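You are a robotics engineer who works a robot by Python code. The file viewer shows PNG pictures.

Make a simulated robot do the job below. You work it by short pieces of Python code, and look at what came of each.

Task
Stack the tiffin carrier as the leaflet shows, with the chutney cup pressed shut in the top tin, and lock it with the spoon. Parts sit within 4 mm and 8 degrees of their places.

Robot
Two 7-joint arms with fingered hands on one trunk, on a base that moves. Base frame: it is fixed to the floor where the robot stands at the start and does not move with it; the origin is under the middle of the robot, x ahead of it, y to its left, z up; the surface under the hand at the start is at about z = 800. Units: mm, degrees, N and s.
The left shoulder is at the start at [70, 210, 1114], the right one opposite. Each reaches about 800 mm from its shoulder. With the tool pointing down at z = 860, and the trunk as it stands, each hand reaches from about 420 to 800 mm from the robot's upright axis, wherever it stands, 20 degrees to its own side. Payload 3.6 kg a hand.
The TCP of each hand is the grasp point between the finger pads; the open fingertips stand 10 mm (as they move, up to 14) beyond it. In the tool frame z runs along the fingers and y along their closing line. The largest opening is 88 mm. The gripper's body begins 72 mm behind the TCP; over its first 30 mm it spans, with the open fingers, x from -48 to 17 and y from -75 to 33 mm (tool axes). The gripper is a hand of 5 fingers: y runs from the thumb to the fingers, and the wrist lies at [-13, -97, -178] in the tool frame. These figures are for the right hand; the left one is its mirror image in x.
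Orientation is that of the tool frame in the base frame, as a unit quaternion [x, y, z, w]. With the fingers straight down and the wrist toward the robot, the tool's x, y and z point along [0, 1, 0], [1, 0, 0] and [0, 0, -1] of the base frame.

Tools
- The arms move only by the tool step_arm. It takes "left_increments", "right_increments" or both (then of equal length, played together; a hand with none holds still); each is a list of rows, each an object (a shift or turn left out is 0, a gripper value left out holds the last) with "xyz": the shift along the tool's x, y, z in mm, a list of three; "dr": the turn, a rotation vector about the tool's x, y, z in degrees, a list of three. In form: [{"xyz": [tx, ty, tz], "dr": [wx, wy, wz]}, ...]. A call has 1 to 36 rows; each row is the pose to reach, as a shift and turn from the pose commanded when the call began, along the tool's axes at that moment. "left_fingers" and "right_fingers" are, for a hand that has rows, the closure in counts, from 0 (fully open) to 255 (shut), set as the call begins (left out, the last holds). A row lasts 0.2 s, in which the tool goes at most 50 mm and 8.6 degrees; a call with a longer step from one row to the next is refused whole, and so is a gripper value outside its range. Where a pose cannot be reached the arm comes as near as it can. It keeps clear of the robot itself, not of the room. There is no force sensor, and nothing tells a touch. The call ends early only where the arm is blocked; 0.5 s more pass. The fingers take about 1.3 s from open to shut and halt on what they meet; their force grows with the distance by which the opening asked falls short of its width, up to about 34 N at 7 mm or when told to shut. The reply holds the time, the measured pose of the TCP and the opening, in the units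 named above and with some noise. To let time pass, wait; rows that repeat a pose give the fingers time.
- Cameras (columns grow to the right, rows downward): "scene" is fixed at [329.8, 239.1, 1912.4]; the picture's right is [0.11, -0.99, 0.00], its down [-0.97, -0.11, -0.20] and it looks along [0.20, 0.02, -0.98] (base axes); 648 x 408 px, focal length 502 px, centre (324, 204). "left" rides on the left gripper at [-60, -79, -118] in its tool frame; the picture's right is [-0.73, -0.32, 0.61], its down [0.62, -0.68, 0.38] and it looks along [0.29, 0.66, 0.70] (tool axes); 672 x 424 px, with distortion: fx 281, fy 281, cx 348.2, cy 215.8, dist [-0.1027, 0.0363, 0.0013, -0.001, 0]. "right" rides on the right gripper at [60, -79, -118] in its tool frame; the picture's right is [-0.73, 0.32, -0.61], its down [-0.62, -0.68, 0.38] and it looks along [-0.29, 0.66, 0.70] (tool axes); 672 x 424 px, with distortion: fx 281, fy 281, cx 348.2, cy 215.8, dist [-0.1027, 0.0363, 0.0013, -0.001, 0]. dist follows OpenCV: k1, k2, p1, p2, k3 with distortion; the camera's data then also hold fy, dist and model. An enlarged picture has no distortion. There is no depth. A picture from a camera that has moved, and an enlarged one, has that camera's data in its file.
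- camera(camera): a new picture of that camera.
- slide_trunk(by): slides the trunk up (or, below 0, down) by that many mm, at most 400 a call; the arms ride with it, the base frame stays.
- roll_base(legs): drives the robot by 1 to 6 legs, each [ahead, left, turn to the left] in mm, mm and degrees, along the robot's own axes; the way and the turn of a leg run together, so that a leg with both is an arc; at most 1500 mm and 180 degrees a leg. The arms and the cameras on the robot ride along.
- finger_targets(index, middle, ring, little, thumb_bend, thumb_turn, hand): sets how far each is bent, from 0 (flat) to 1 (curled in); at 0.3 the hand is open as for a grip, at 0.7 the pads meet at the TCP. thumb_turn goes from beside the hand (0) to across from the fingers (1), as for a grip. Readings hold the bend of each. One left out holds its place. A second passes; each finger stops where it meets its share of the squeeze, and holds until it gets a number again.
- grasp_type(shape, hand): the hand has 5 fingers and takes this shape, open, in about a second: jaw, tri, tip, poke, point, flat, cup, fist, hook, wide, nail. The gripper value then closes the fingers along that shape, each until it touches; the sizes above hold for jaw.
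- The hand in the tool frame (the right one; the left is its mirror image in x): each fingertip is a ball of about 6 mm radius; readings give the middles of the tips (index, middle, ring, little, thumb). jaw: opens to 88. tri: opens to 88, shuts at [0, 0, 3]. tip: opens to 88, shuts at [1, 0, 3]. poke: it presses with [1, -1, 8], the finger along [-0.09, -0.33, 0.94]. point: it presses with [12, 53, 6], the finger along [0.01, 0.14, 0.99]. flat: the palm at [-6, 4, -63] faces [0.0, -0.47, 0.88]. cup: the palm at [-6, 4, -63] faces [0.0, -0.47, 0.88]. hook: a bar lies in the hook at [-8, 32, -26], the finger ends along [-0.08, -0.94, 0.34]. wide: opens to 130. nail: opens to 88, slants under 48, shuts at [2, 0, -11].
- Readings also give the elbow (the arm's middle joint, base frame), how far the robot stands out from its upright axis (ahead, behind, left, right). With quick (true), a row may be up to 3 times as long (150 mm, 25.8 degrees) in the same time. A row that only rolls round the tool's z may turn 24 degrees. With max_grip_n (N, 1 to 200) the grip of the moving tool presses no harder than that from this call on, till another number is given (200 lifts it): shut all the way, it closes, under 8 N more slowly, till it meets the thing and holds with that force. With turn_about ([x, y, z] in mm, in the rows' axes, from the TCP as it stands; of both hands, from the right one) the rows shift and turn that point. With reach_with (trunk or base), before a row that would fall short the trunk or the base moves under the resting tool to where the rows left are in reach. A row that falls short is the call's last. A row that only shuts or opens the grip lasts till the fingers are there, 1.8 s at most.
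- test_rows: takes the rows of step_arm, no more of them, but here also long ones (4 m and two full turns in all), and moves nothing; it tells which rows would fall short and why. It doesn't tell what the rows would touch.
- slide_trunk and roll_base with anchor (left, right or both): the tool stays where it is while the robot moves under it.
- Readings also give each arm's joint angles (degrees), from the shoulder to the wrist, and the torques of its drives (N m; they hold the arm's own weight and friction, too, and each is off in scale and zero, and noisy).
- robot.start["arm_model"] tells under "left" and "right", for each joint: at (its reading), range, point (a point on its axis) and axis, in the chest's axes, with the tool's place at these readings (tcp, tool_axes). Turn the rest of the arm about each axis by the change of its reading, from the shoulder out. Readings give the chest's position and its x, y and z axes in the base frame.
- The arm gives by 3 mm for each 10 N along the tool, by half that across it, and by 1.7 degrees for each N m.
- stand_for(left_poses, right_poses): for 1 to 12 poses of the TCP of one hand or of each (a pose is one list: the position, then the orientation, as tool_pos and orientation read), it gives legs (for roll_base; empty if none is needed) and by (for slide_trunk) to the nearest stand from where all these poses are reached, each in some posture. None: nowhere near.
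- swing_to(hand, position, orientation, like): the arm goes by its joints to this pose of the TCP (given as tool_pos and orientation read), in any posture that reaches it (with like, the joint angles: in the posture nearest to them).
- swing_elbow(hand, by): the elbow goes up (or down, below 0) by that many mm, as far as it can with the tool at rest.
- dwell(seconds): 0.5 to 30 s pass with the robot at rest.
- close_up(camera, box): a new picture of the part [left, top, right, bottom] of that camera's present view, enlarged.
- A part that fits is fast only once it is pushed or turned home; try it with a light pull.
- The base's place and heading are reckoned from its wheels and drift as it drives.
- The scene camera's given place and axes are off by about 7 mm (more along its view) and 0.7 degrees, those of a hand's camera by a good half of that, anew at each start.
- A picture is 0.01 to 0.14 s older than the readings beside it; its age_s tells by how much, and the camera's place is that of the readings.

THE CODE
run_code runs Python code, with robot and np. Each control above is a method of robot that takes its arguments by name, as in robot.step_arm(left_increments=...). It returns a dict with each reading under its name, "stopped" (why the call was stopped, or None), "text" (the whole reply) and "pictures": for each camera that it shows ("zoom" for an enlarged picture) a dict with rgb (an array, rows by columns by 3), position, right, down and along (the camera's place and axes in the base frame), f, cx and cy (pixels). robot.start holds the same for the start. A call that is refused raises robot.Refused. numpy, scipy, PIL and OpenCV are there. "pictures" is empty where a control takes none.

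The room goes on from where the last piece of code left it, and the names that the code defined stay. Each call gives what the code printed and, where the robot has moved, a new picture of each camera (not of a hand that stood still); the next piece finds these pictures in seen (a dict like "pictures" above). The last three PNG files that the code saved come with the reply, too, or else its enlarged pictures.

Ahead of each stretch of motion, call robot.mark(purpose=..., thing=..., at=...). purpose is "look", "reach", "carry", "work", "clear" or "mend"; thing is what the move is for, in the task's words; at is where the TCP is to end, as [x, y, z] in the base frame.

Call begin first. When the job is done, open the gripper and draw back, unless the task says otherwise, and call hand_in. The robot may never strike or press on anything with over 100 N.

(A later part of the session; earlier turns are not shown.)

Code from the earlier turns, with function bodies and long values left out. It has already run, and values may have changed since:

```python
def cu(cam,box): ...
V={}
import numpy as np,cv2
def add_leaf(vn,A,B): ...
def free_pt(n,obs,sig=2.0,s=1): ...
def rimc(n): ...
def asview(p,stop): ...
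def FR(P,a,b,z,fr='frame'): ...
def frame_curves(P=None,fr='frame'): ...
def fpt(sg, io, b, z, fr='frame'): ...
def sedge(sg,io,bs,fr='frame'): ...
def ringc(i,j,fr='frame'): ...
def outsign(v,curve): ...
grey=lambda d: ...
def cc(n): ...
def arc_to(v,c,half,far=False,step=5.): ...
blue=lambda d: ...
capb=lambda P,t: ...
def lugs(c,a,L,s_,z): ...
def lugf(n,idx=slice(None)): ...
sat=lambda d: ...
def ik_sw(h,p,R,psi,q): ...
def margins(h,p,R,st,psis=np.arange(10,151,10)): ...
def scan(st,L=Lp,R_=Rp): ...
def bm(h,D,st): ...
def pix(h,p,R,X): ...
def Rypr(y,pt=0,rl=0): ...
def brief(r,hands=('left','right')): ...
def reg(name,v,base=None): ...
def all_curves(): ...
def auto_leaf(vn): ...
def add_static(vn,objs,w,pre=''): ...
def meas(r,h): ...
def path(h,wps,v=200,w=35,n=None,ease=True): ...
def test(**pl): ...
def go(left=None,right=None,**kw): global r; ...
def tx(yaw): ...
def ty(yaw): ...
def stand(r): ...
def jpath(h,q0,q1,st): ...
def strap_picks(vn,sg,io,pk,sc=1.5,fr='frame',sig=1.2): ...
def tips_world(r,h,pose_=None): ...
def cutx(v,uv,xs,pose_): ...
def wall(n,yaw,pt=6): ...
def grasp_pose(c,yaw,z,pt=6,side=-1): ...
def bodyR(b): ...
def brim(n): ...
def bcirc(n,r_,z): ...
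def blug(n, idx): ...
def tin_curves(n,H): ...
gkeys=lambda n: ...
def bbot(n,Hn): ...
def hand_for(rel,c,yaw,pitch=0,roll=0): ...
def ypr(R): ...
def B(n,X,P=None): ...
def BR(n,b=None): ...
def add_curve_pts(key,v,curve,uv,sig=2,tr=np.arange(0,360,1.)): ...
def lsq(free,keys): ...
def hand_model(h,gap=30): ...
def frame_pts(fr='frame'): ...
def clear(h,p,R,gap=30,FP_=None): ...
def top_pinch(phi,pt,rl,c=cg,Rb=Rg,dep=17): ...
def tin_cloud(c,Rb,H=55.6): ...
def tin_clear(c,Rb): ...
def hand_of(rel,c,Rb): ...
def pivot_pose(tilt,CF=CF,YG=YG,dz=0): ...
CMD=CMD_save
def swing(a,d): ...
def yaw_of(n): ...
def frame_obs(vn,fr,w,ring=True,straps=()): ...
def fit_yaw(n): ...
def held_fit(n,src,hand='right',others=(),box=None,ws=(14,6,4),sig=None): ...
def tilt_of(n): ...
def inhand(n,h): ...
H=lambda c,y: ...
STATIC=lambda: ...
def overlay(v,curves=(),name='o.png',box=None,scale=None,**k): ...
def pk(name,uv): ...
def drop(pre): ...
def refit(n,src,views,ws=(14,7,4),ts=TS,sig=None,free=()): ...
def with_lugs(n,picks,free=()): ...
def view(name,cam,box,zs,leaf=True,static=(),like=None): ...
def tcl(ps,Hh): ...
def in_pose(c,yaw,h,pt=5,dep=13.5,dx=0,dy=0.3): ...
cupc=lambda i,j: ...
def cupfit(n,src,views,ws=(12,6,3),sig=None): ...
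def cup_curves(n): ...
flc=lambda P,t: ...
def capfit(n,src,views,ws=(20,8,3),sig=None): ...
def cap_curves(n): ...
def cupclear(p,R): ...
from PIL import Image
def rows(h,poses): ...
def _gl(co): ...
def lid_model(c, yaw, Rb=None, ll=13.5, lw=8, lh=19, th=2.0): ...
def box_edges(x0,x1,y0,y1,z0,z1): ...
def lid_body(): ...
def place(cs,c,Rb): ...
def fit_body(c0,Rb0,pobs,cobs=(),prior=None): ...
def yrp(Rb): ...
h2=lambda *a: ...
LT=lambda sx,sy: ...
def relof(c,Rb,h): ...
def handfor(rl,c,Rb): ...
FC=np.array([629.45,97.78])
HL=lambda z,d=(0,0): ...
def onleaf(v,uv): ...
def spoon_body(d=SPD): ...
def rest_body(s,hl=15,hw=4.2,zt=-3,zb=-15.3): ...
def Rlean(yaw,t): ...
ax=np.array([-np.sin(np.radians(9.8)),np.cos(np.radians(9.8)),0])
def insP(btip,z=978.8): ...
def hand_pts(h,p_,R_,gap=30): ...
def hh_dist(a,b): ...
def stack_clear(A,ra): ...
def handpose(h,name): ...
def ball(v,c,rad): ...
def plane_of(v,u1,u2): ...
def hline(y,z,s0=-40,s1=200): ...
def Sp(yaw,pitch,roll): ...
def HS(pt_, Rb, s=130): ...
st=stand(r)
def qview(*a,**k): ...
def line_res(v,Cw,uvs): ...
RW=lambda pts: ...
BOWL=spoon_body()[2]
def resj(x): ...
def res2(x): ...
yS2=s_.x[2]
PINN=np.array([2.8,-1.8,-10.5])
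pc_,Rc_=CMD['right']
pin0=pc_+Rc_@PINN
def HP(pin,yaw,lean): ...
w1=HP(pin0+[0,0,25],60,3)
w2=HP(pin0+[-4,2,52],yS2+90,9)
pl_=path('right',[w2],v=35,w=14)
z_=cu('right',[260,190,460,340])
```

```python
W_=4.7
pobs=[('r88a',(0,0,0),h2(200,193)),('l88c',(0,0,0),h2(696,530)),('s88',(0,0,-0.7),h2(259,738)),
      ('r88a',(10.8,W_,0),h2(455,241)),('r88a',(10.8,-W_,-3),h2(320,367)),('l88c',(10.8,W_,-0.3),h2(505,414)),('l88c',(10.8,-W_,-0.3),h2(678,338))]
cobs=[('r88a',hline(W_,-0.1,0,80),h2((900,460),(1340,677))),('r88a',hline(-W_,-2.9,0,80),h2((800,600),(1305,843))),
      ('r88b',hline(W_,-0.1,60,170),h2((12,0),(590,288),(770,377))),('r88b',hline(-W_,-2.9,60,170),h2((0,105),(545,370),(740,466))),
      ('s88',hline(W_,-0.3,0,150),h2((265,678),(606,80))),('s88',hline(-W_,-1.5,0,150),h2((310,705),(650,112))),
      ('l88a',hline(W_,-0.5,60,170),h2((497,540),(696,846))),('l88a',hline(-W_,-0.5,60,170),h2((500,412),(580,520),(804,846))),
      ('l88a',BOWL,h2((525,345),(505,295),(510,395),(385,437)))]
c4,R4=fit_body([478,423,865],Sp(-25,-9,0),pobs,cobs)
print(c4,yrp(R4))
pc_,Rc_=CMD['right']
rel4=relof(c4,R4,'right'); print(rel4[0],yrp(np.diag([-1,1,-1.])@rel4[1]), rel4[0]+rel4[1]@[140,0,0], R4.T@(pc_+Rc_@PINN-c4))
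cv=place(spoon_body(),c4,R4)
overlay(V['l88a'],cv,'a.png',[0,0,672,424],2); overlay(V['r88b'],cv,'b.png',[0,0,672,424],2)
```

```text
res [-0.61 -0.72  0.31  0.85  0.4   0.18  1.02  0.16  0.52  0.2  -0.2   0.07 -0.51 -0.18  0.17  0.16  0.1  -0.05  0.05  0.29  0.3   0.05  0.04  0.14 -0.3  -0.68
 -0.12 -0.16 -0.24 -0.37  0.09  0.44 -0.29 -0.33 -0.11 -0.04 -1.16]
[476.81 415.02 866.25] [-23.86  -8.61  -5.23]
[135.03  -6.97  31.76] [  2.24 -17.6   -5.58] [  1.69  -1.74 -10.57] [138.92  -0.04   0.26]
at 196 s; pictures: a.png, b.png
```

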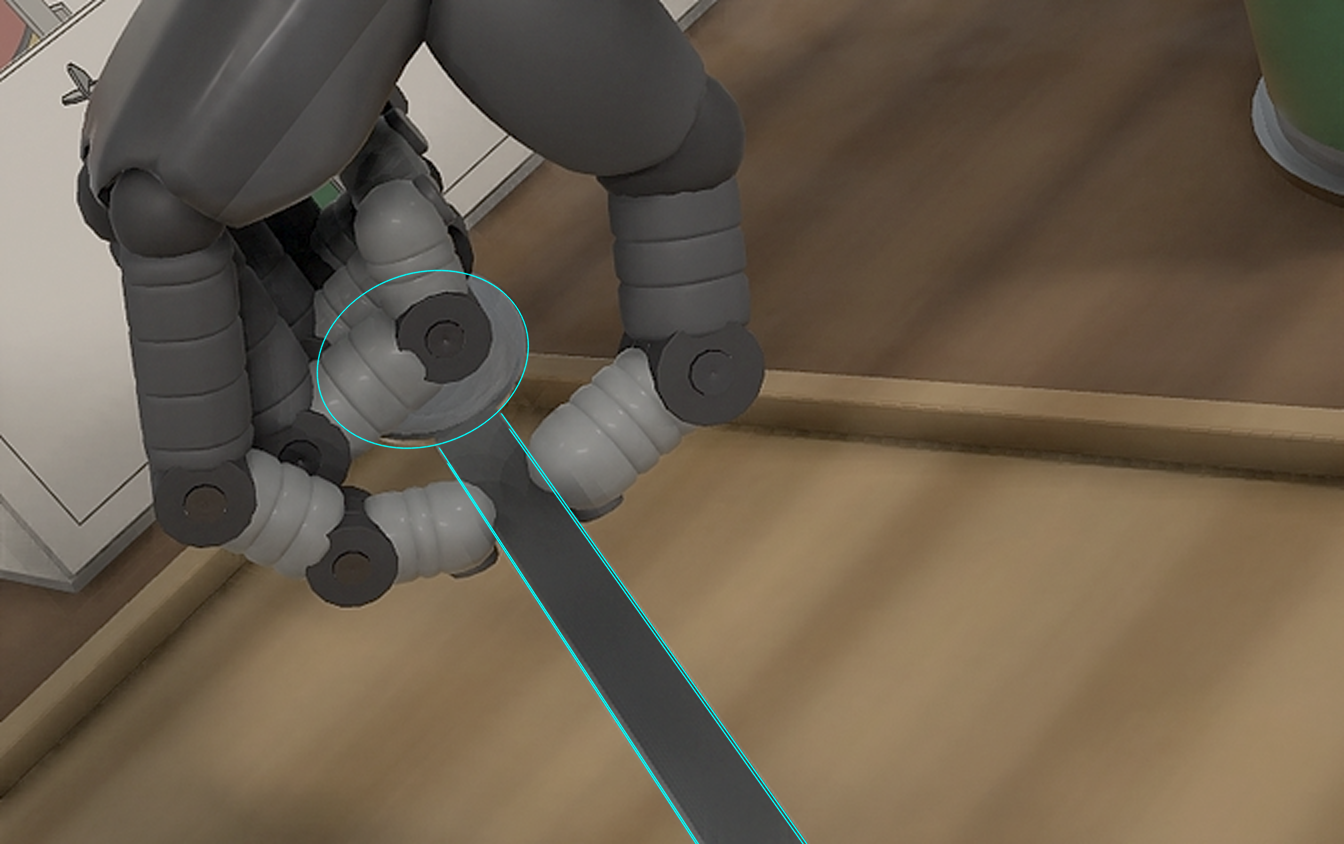

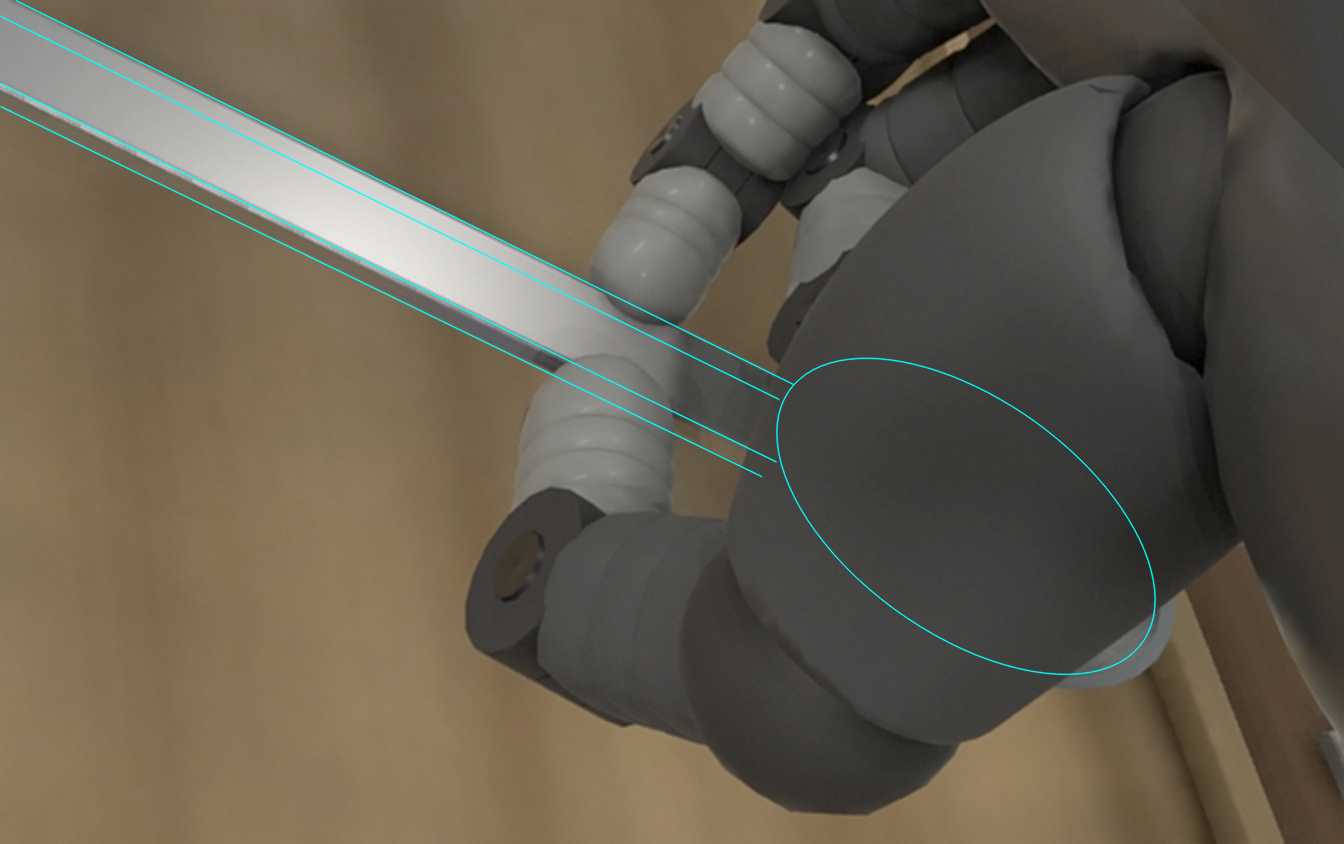

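```python
relS=rel4
def HS(pt_,Rb,s=139): return handfor(relS,np.asarray(pt_,float)-Rb@[s,0,-1.5],Rb)
Rflat=Sp(-80.2,0,0)
SLOTZ=978.8
def tipat(b,z=SLOTZ,lat=0,Rb=None): return HS(np.array([*FC,z])+ax*b+lat*np.array([ax[1],-ax[0],0]),Rflat if Rb is None else Rb,s=0)
wA=HS([600,335,950],Sp(-45,-5,-4)); wB=HS([600,265,1040],Sp(-78,0,-2))
plA=path('right',[wA,wB],v=90,w=22)
def chk(pl):
    for p_,R_ in pl:
        A,ra=hand_pts('right',p_,R_,10); c_=p_+R_@relS[0]; Rb=R_@relS[1]; S=c_+np.outer(np.linspace(0,199,21),Rb[:,0]); Lh=hand_pts('left',*CMD['left'],45)
        print(p_,ypr(R_),'tip',c_,'hand-left',round(hh_dist((A,ra),Lh)),'spoon-left',round(hh_dist((S,np.full(21,6.)),Lh)),'hand-stack',round(stack_clear(A,ra)),'spoon-stack',round(stack_clear(S,np.full(21,6.))))
chk(plA)
test(right=plA+[HS([640,35,1045],Rflat),tipat(-85,1030),tipat(-85),tipat(-30),tipat(20),tipat(68)])
for b in (-85,0,68):
    m=margins('right',*tipat(b),st); print(b,tipat(b)[0],ypr(tipat(b)[1]),[round(float(a[0])) for a in m])
```

```text
[603.9  357.88 883.7 ] [61.63 -0.19  9.39] tip [478.82 417.53 874.36] hand-left 132 spoon-left 99 hand-stack 63 spoon-stack 164
[603.44 353.42 895.49] [57.79 -0.46 10.03] tip [482.58 421.41 887.68] hand-left 133 spoon-left 88 hand-stack 66 spoon-stack 156
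[602.92 348.48 908.6 ] [53.51 -0.71 10.77] tip [487.4  425.35 902.54] hand-left 136 spoon-left 76 hand-stack 69 spoon-stack 147
[602.41 343.53 921.7 ] [49.23 -0.9  11.52] tip [492.89 428.85 917.44] hand-left 139 spoon-left 66 hand-stack 73 spoon-stack 138
[601.97 338.03 934.62] [44.95 -1.04 12.29] tip [499.08 431.3  932.2 ] hand-left 143 spoon-left 51 hand-stack 76 spoon-stack 129
[601.76 330.92 947.02] [40.66 -1.3  12.96] tip [506.1  431.63 946.19] hand-left 150 spoon-left 39 hand-stack 77 spoon-stack 118
[601.77 322.25 958.9 ] [36.36 -1.68 13.56] tip [513.9  429.82 959.49] hand-left 155 spoon-left 33 hand-stack 78 spoon-stack 107
[601.84 313.11 970.63] [32.06 -2.   14.19] tip [522.25 426.91 972.7 ] hand-left 161 spoon-left 32 hand-stack 80 spoon-stack 95
[601.91 303.96 982.35] [27.76 -2.28 14.85] tip [531.04 423.36 985.97] hand-left 169 spoon-left 37 hand-stack 84 spoon-stack 83
[601.99 294.82 994.08] [23.45 -2.51 15.52] tip [540.23 419.11 999.3 ] hand-left 176 spoon-left 45 hand-stack 85 spoon-stack 72
[ 602.06  285.67 1005.8 ] [19.14 -2.69 16.21] tip [ 549.76  414.16 1012.66] hand-left 184 spoon-left 54 hand-stack 81 spoon-stack 63
[ 602.14  276.53 1017.53] [14.82 -2.82 16.91] tip [ 559.58  408.46 1026.06] hand-left 193 spoon-left 67 hand-stack 79 spoon-stack 57
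[ 602.19  269.67 1026.32] [11.58 -2.88 17.44] tip [ 567.1   403.69 1036.13] hand-left 201 spoon-left 78 hand-stack 76 spoon-stack 55
[ 602.22  266.01 1031.01] [ 9.86 -2.9  17.72] tip [ 571.15  400.97 1041.5 ] hand-left 205 spoon-left 84 hand-stack 75 spoon-stack 55
every row is in reach
right fingertips at the last pose, as now bent (base frame): [[650.0, 28.0, 983.0], [640.0, 6.0, 1014.0], [640.0, -9.0, 1015.0], [640.0, -19.0, 1016.0], [631.0, 25.0, 982.0]]
-85 [ 670.14 -121.98  969.9 ] [ 7.65 -4.9  17.8 ] [-11, -6, 0, 6, 13, 20, 27, 34, 42, 39, 10, -8, -19, -99, -32]
0 [655.68 -38.22 969.9 ] [ 7.65 -4.9  17.8 ] [-11, -6, -1, 4, 10, 17, 24, 30, 34, 34, 17, 1, -11, -19, -27]
68 [644.1   28.79 969.9 ] [ 7.65 -4.9  17.8 ] [-11, -7, -3, 2, 8, 13, 19, 25, 30, 30, 22, 8, -3, -12, -19]
at 196 s; pictures: scene
```

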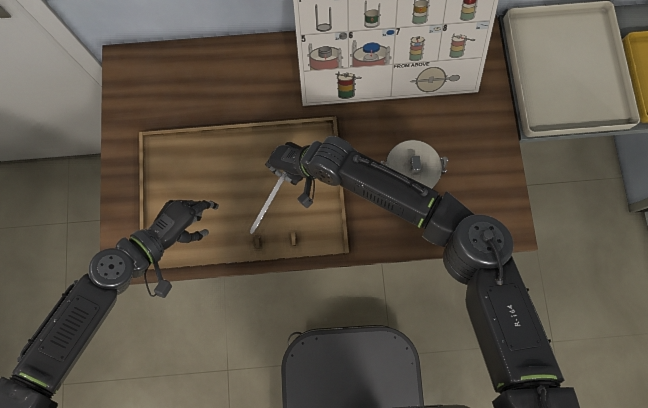

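```python
wA=HS([608,325,940],Sp(-52,-5,-4)); wB=HS([605,260,1042],Sp(-79,0,-2))
plA=path('right',[wA,wB],v=90,w=22)
chk(plA[::2])
go(right=plA)
qview('r89','right',[60,40,672,340],2.6)
V['r89a']=asview(cu('right',[85,110,215,195]),'r89'); V['r89b']=asview(cu('right',[260,190,460,340]),'r89')
for n_,f_ in (('r89a','a.png'),('r89b','b.png')):
    im=V[n_]['rgb']; Image.fromarray(im).resize((im.shape[1]*2,im.shape[0]*2),Image.LANCZOS).save(f_)
```

```text
[604.65 357.74 881.  ] [61.66 -0.16  9.28] tip [479.55 417.32 871.41] hand-left 133 spoon-left 102 hand-stack 62 spoon-stack 164
[606.25 347.86 896.57] [53.65 -0.61 10.28] tip [490.6  424.42 889.35] hand-left 137 spoon-left 87 hand-stack 63 spoon-stack 147
[607.94 337.46 912.97] [45.2  -0.93 11.39] tip [504.7  430.25 908.39] hand-left 140 spoon-left 73 hand-stack 66 spoon-stack 129
[609.34 326.05 930.93] [36.75 -1.08 12.54] tip [520.78 433.03 929.12] hand-left 145 spoon-left 55 hand-stack 67 spoon-stack 111
[609.13 309.14 957.46] [28.93 -1.78 13.88] tip [535.9  427.16 958.79] hand-left 162 spoon-left 45 hand-stack 70 spoon-stack 89
[608.4  290.43 986.8 ] [21.14 -2.38 15.32] tip [551.71 417.14 991.56] hand-left 184 spoon-left 55 hand-stack 77 spoon-stack 67
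[ 607.66  271.73 1016.14] [13.35 -2.77 16.83] tip [ 568.53  404.73 1024.5 ] hand-left 201 spoon-left 75 hand-stack 74 spoon-stack 51
[ 607.24  260.97 1033.01] [ 8.86 -2.9  17.72] tip [ 578.53  396.46 1043.5 ] hand-left 211 spoon-left 93 hand-stack 72 spoon-stack 52
t 199.5 stopped None
right [606.3, 259.3, 1034.8] ypr [ 8.78 -3.18 17.71] gap 6.3 q [84.4, 22.8, -84.1, 103.2, 47.4, -73.6, 90.5] 
   tq [12.27, 0.82, 5.42, 0.15, -0.59, 0.24, 0.15] tips [[3.1, 7.5, -10.9], [-6.9, -2.6, -47.8], [-21.0, -4.3, -54.5], [-30.3, -4.9, -58.2], [2.5, -11.1, -11.6]] bend [0.75, 0.99, 1.0, 1.0, 0.5, 1.0]
robot [68.0, 121.8, 9.6] chest [72.6, 124.3, 1199.2]
   err right [-0.94 -1.67  1.79] [ 0.03 -0.28 -0.08]
leaf r89 22
leaf r89 24
r89 [-0.2  -0.14 -0.05  0.08  0.04 -0.07]
leaf_r89 n48 0.07
at 200 s; pictures: scene, right, a.png, b.png
```

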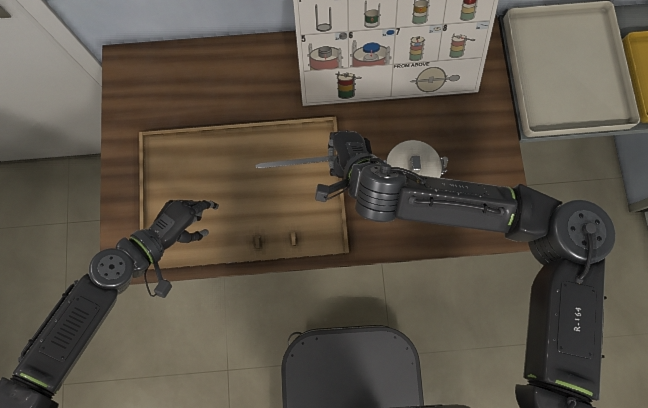

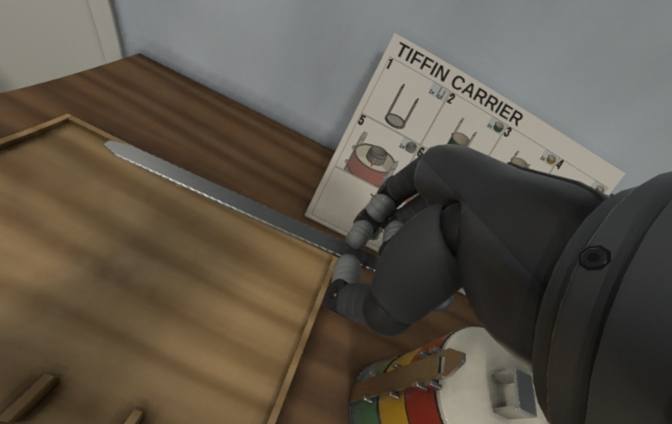

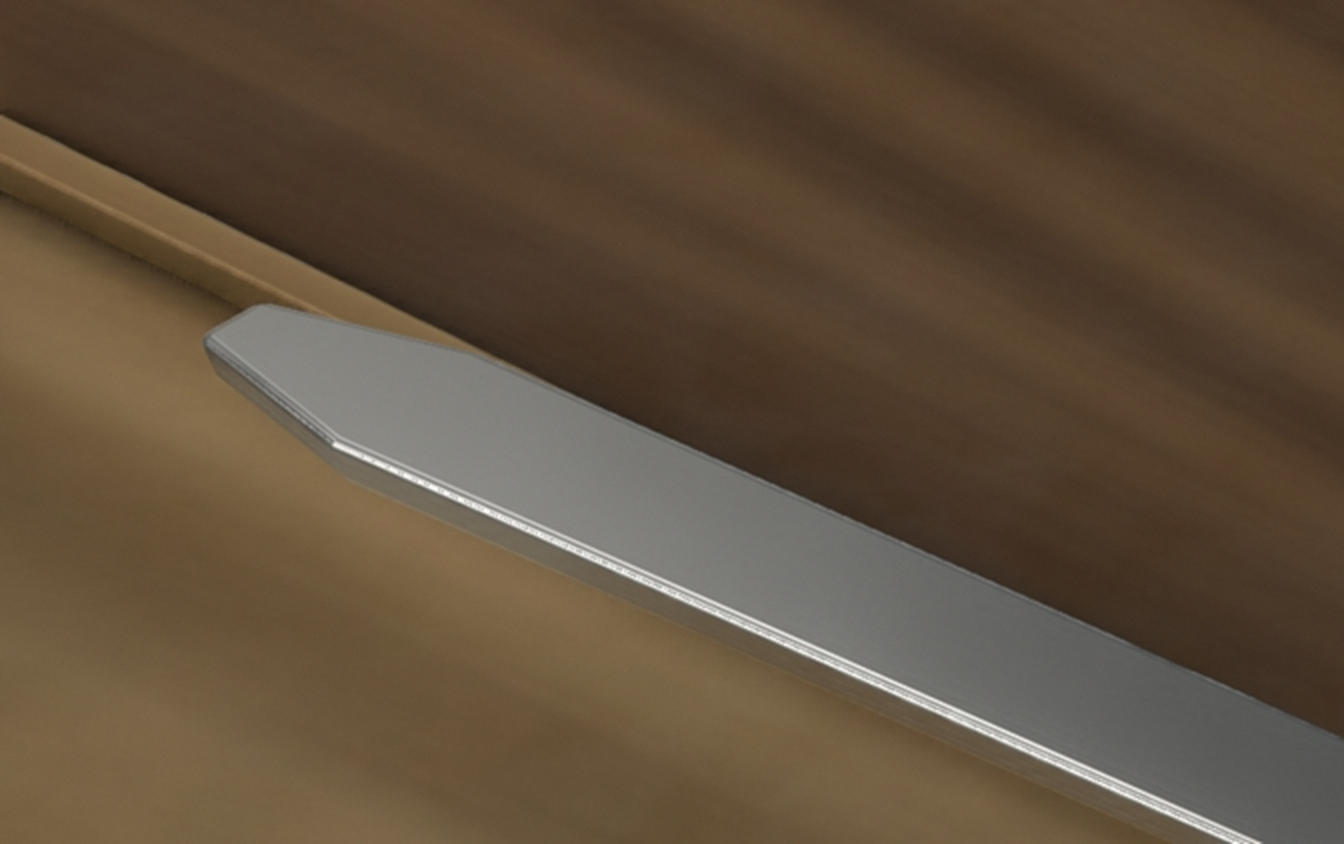

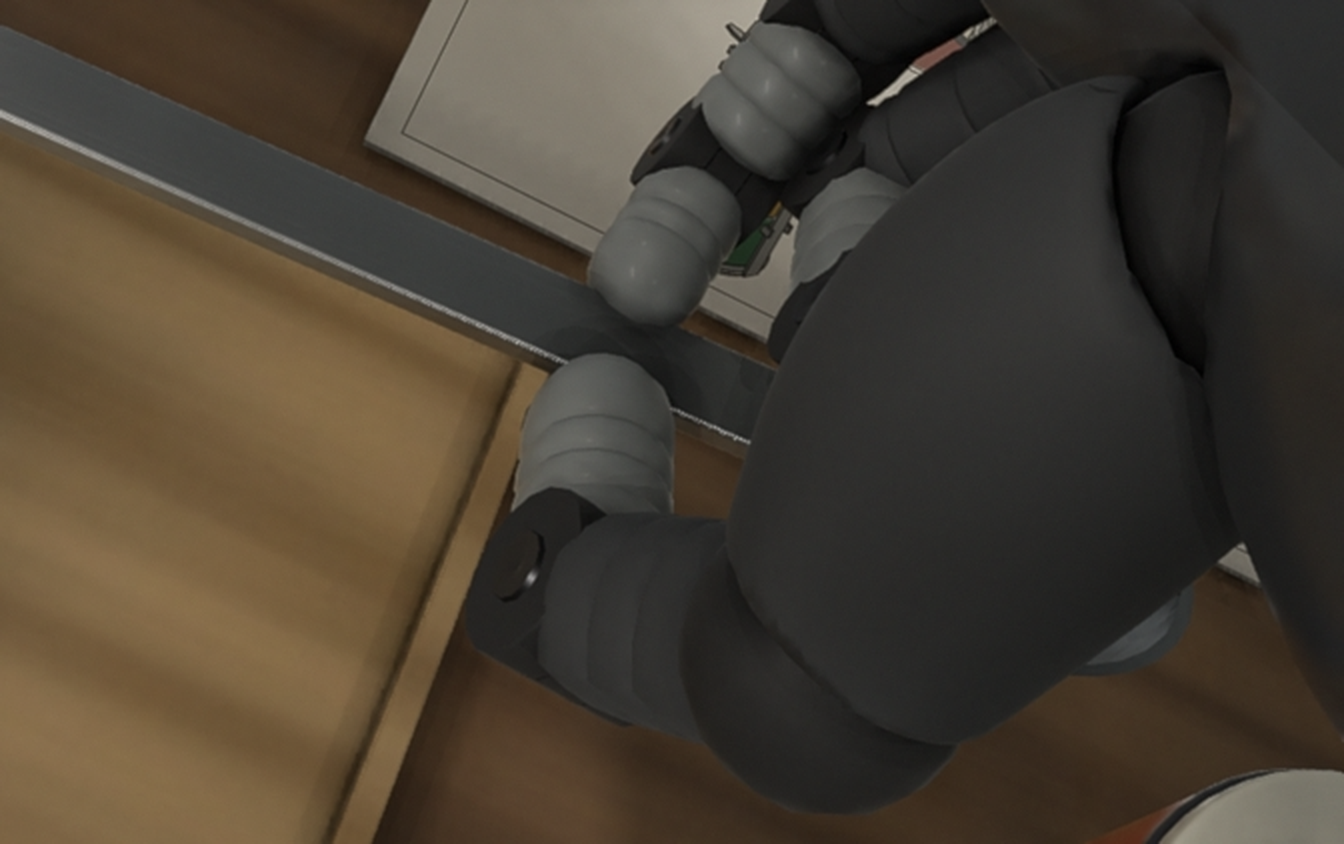

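```python
def tipzoom():
    z=cu('right',[85,120,185,195]); return z
import cv2
z0=tipzoom(); ims=[z0['rgb']]
for dt in (2,4):
    robot.dwell(seconds=dt); ims.append(tipzoom()['rgb'])
Image.fromarray(np.vstack(ims)).save('a.png')
```

```text
at 206 s; pictures: scene, a.png
```

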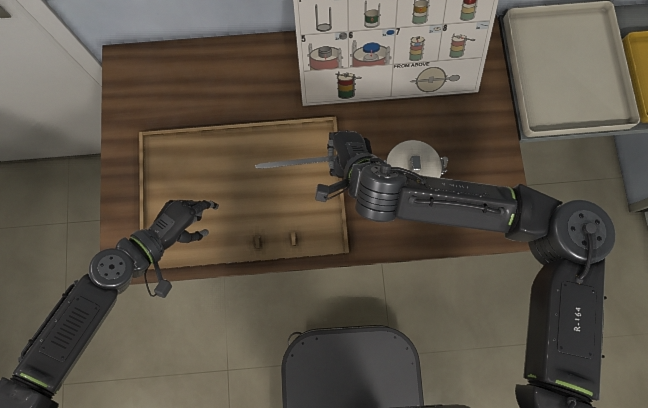

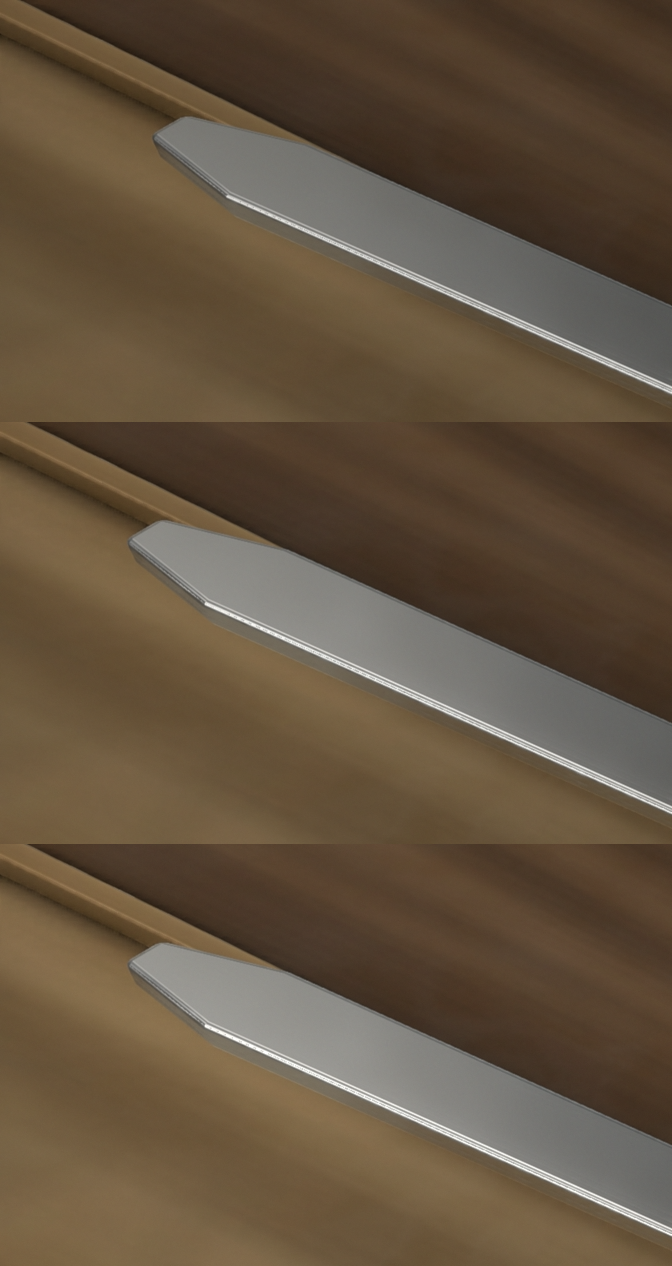

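```python
qview('r90','right',[60,20,672,340],2.6)
V['r90a']=asview(cu('right',[85,110,215,195]),'r90'); V['r90b']=asview(cu('right',[260,190,460,340]),'r90')
V['s90']=asview(cu('scene',[246,125,354,193]),'s0')
print(np.round(pix('left',*CMD['left'],np.array([[578,396,1035.],[606,260,1043],[615,200,1045]]))[0]))
for n_,f_ in (('r90a','a.png'),('r90b','b.png'),('s90','c.png')):
    im=V[n_]['rgb']; Image.fromarray(im).resize((im.shape[1]*2,im.shape[0]*2),Image.LANCZOS).save(f_)
```

```text
leaf r90 22
leaf r90 23
r90 [-0.18 -0.14 -0.05  0.07  0.04 -0.06]
leaf_r90 n46 0.05
[[348. 117.]
 [430.  61.]
 [458.  44.]]
at 206 s; pictures: a.png, b.png, c.png
```

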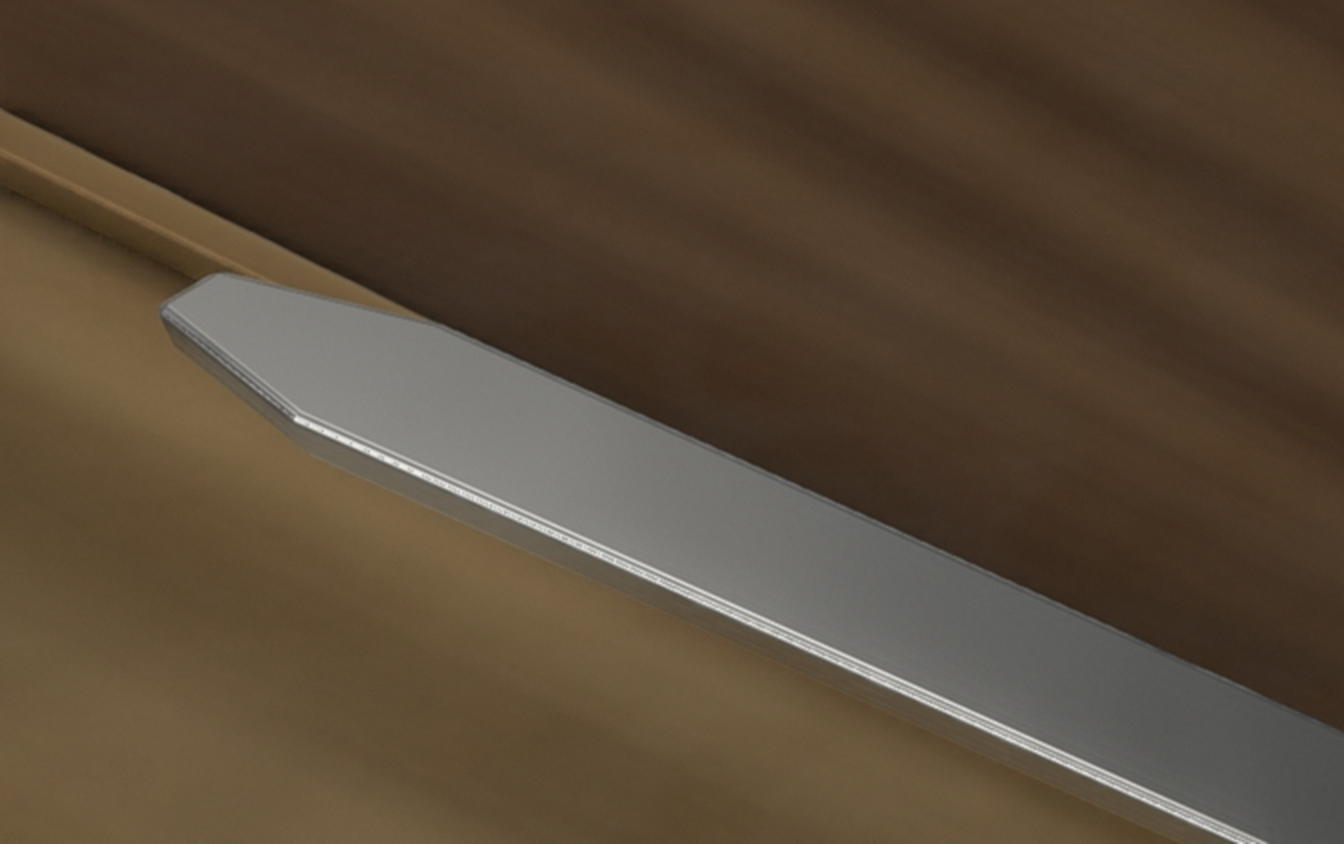

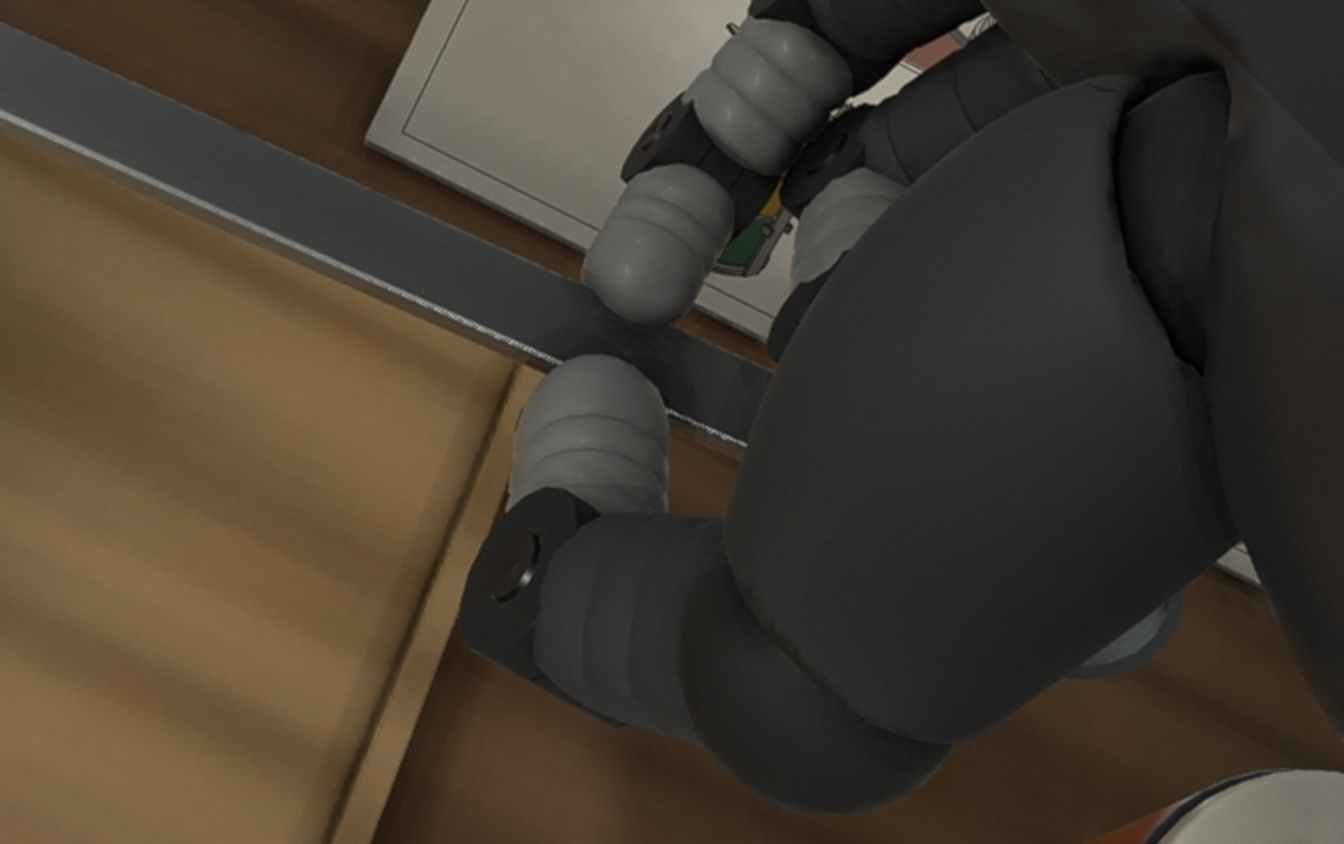

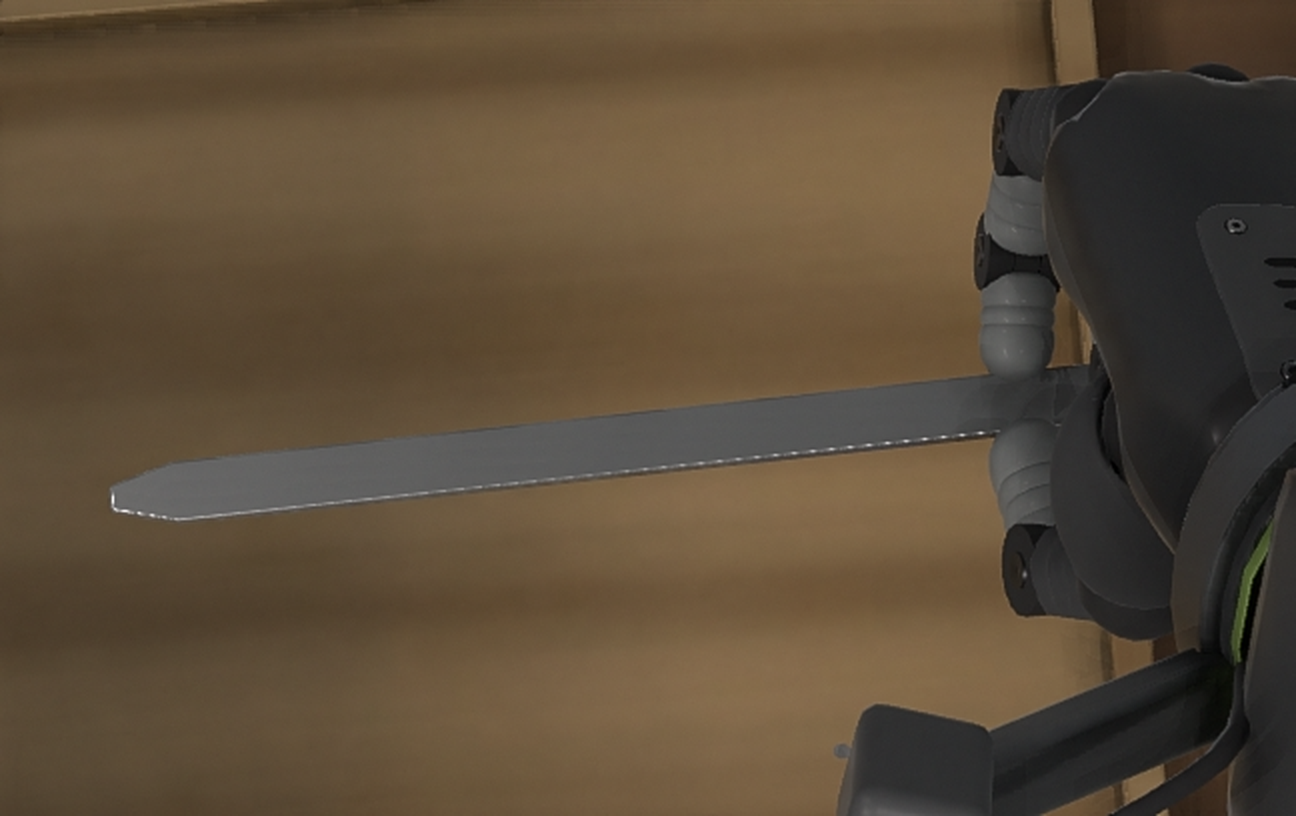

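```python
V['l90']=asview(cu('left',[300,0,480,114]),'l77')
im=V['l90']['rgb']; im=(255*(im/255.)**0.75).astype(np.uint8); Image.fromarray(im).resize((im.shape[1]*2,im.shape[0]*2),Image.LANCZOS).save('a.png')
```

```text
at 206 s; pictures: a.png
```

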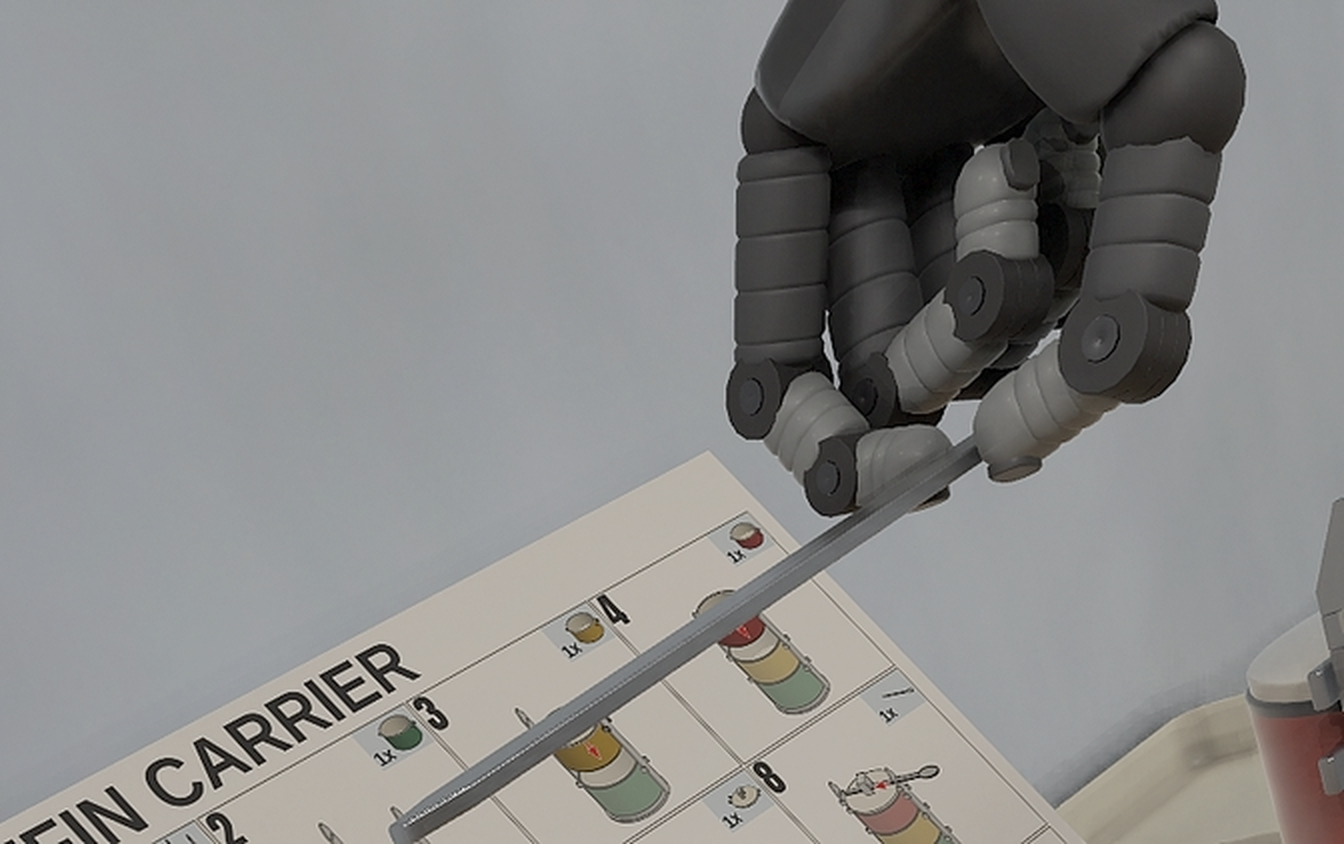

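```python
pobs=[('r90a',(0,0,0),h2(189,289)),('s90',(0,0,-0.7),h2(110,499)),('l90',(0,0,-1.5),h2(398,831)),
      ('r90a',(10.8,W_,0),h2(432,320)),('r90a',(10.8,-W_,-3),h2(312,453))]
cobs=[('r90a',hline(W_,-0.1,0,80),h2((900,530),(1340,729))),('r90a',hline(-W_,-2.9,0,80),h2((800,672),(1185,843))),
      ('r90b',hline(W_,-0.1,60,170),h2((0,21),(580,285),(770,370))),('r90b',hline(-W_,-2.9,60,170),h2((0,130),(540,373),(740,461))),
      ('s90',hline(W_,-0.3,0,150),h2((180,462),(980,375))),('s90',hline(-W_,-2,0,150),h2((185,523),(990,438))),
      ('l90',hline(W_,-0.1,0,170),h2((450,778),(700,615),(940,455))),('l90',hline(-W_,-2.9,0,170),h2((440,829),(700,657),(975,467))),
      ('r90b',BOWL,h2((1100,679),(1170,645),(1182,600)))]
p_,R_=CMD['right']
c5,R5=fit_body(p_+R_@relS[0]+[0,2,-8],Sp(-79,-3.5,-2),pobs,cobs)
print(c5,yrp(R5))
rel5=relof(c5,R5,'right'); print(rel5[0],yrp(np.diag([-1,1,-1.])@rel5[1]), rel5[0]+rel5[1]@[140,0,0])
cv=place(spoon_body(),c5,R5)
overlay(V['l90'],cv,'a.png',[0,0,672,424],2); overlay(V['r90b'],cv,'b.png',[0,0,672,424],2)
```

```text
res [-1.06 -1.16  0.03  0.21  0.52  0.26  1.23 -0.13  0.4   0.24  0.32  0.24 -0.   -0.12  0.21  0.19  0.06 -0.14 -0.12 -0.28 -0.02 -0.36 -0.27 -0.25 -0.29  0.06
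 -0.1  -0.    0.56  0.05  0.15  0.33 -0.06]
[ 574.86  395.27 1041.34] [-78.13  -1.88   2.09]
[133.86 -10.88  33.45] [  3.29 -19.42  -1.81] [  2.04  -3.31 -13.11]
at 206 s; pictures: a.png, b.png
```

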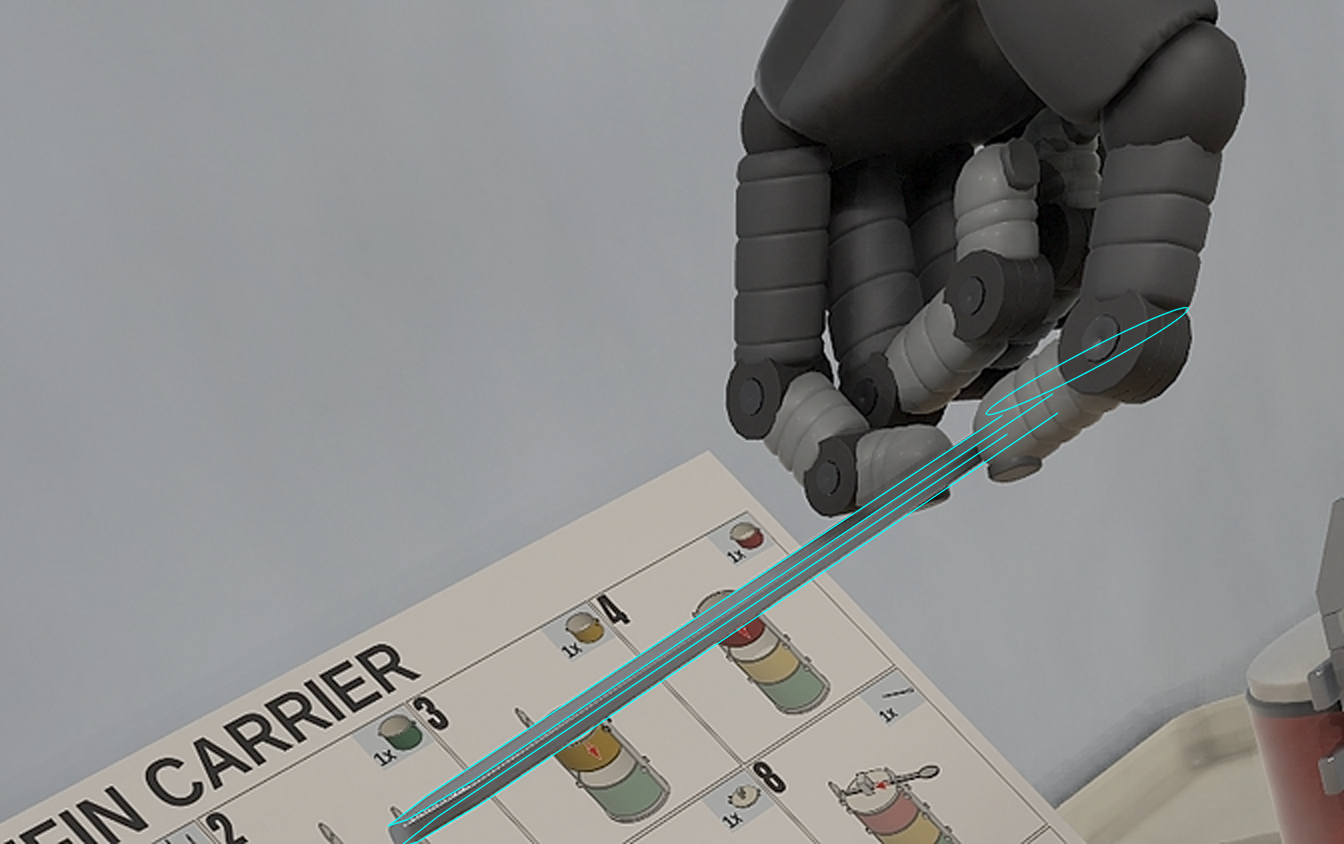

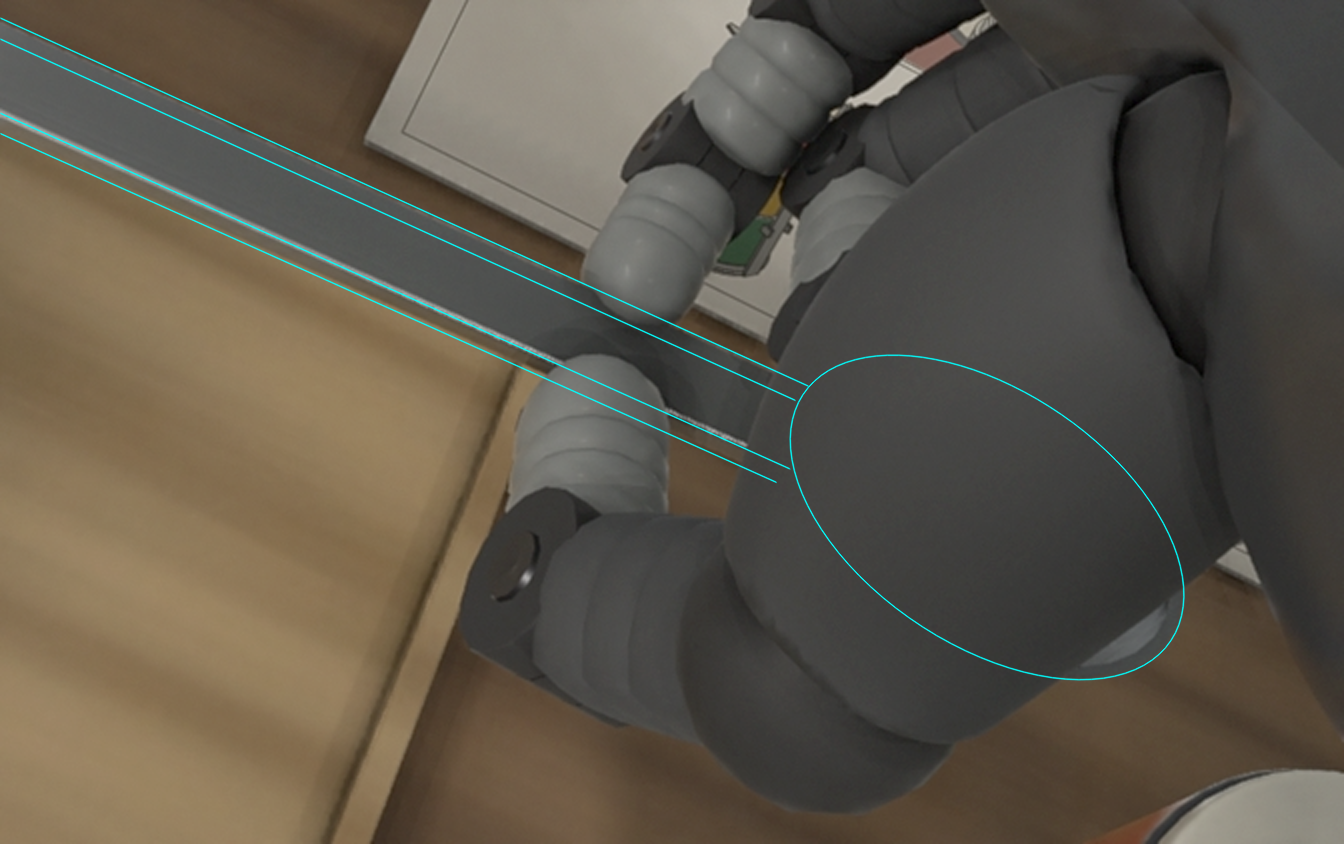

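```python
relS=rel5
plB=path('right',[tipat(60,1040),tipat(-98,1036),tipat(-92,1000),tipat(-80)],v=110,w=15)
# slow the last part
plB1=path('right',[tipat(60,1040),tipat(-100,1036),tipat(-90,996)],v=110,w=15)
for p_,R_ in plB: 
    c_=p_+R_@relS[0]; Rb=R_@relS[1]; S=c_+np.outer(np.linspace(0,199,41),Rb[:,0])
    print(p_,'tip ax',round((c_-[*FC,0])@ax),round(c_[2]),round(stack_clear(S,np.full(41,5.))),round(stack_clear(*hand_pts('right',p_,R_,10))))
test(right=plB)
```

```text
[ 609.13  249.38 1032.8 ] tip ax 291 1041 48 63
[ 612.22  230.41 1032.44] tip ax 271 1041 41 50
[ 615.66  209.34 1032.04] tip ax 250 1041 39 41
[ 619.09  188.26 1031.64] tip ax 229 1041 38 27
[ 622.53  167.19 1031.24] tip ax 207 1041 37 18
[ 625.96  146.12 1030.85] tip ax 186 1041 37 17
[ 629.4   125.04 1030.45] tip ax 165 1041 36 17
[ 632.84  103.97 1030.05] tip ax 143 1041 35 16
[ 636.27   82.89 1029.65] tip ax 122 1041 35 16
[ 639.71   61.82 1029.26] tip ax 101 1041 35 15
[ 643.15   40.75 1028.85] tip ax 79 1041 35 15
[ 646.65   19.68 1028.41] tip ax 58 1041 34 20
[ 650.23   -1.36 1027.91] tip ax 37 1041 34 34
[ 653.87  -22.4  1027.37] tip ax 15 1040 33 51
[ 657.5   -43.44 1026.82] tip ax -6 1040 33 71
[ 661.13  -64.48 1026.28] tip ax -28 1039 32 91
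[ 664.77  -85.51 1025.74] tip ax -49 1039 32 112
[ 668.4  -106.55 1025.2 ] tip ax -70 1038 32 132
[ 671.21 -122.81 1020.66] tip ax -87 1034 34 148
[ 672.39 -129.65 1008.37] tip ax -94 1021 30 154
[ 671.73 -125.82  989.49] tip ax -90 1002 21 150
[ 670.78 -120.32  974.73] tip ax -84 988 15 144
[ 670.06 -116.17  967.3 ] tip ax -80 980 11 140
every row is in reach
right fingertips at the last pose, as now bent (base frame): [[676.0, -116.0, 980.0], [669.0, -140.0, 1011.0], [669.0, -155.0, 1012.0], [669.0, -165.0, 1012.0], [658.0, -120.0, 980.0]]
at 206 s; pictures: scene
```

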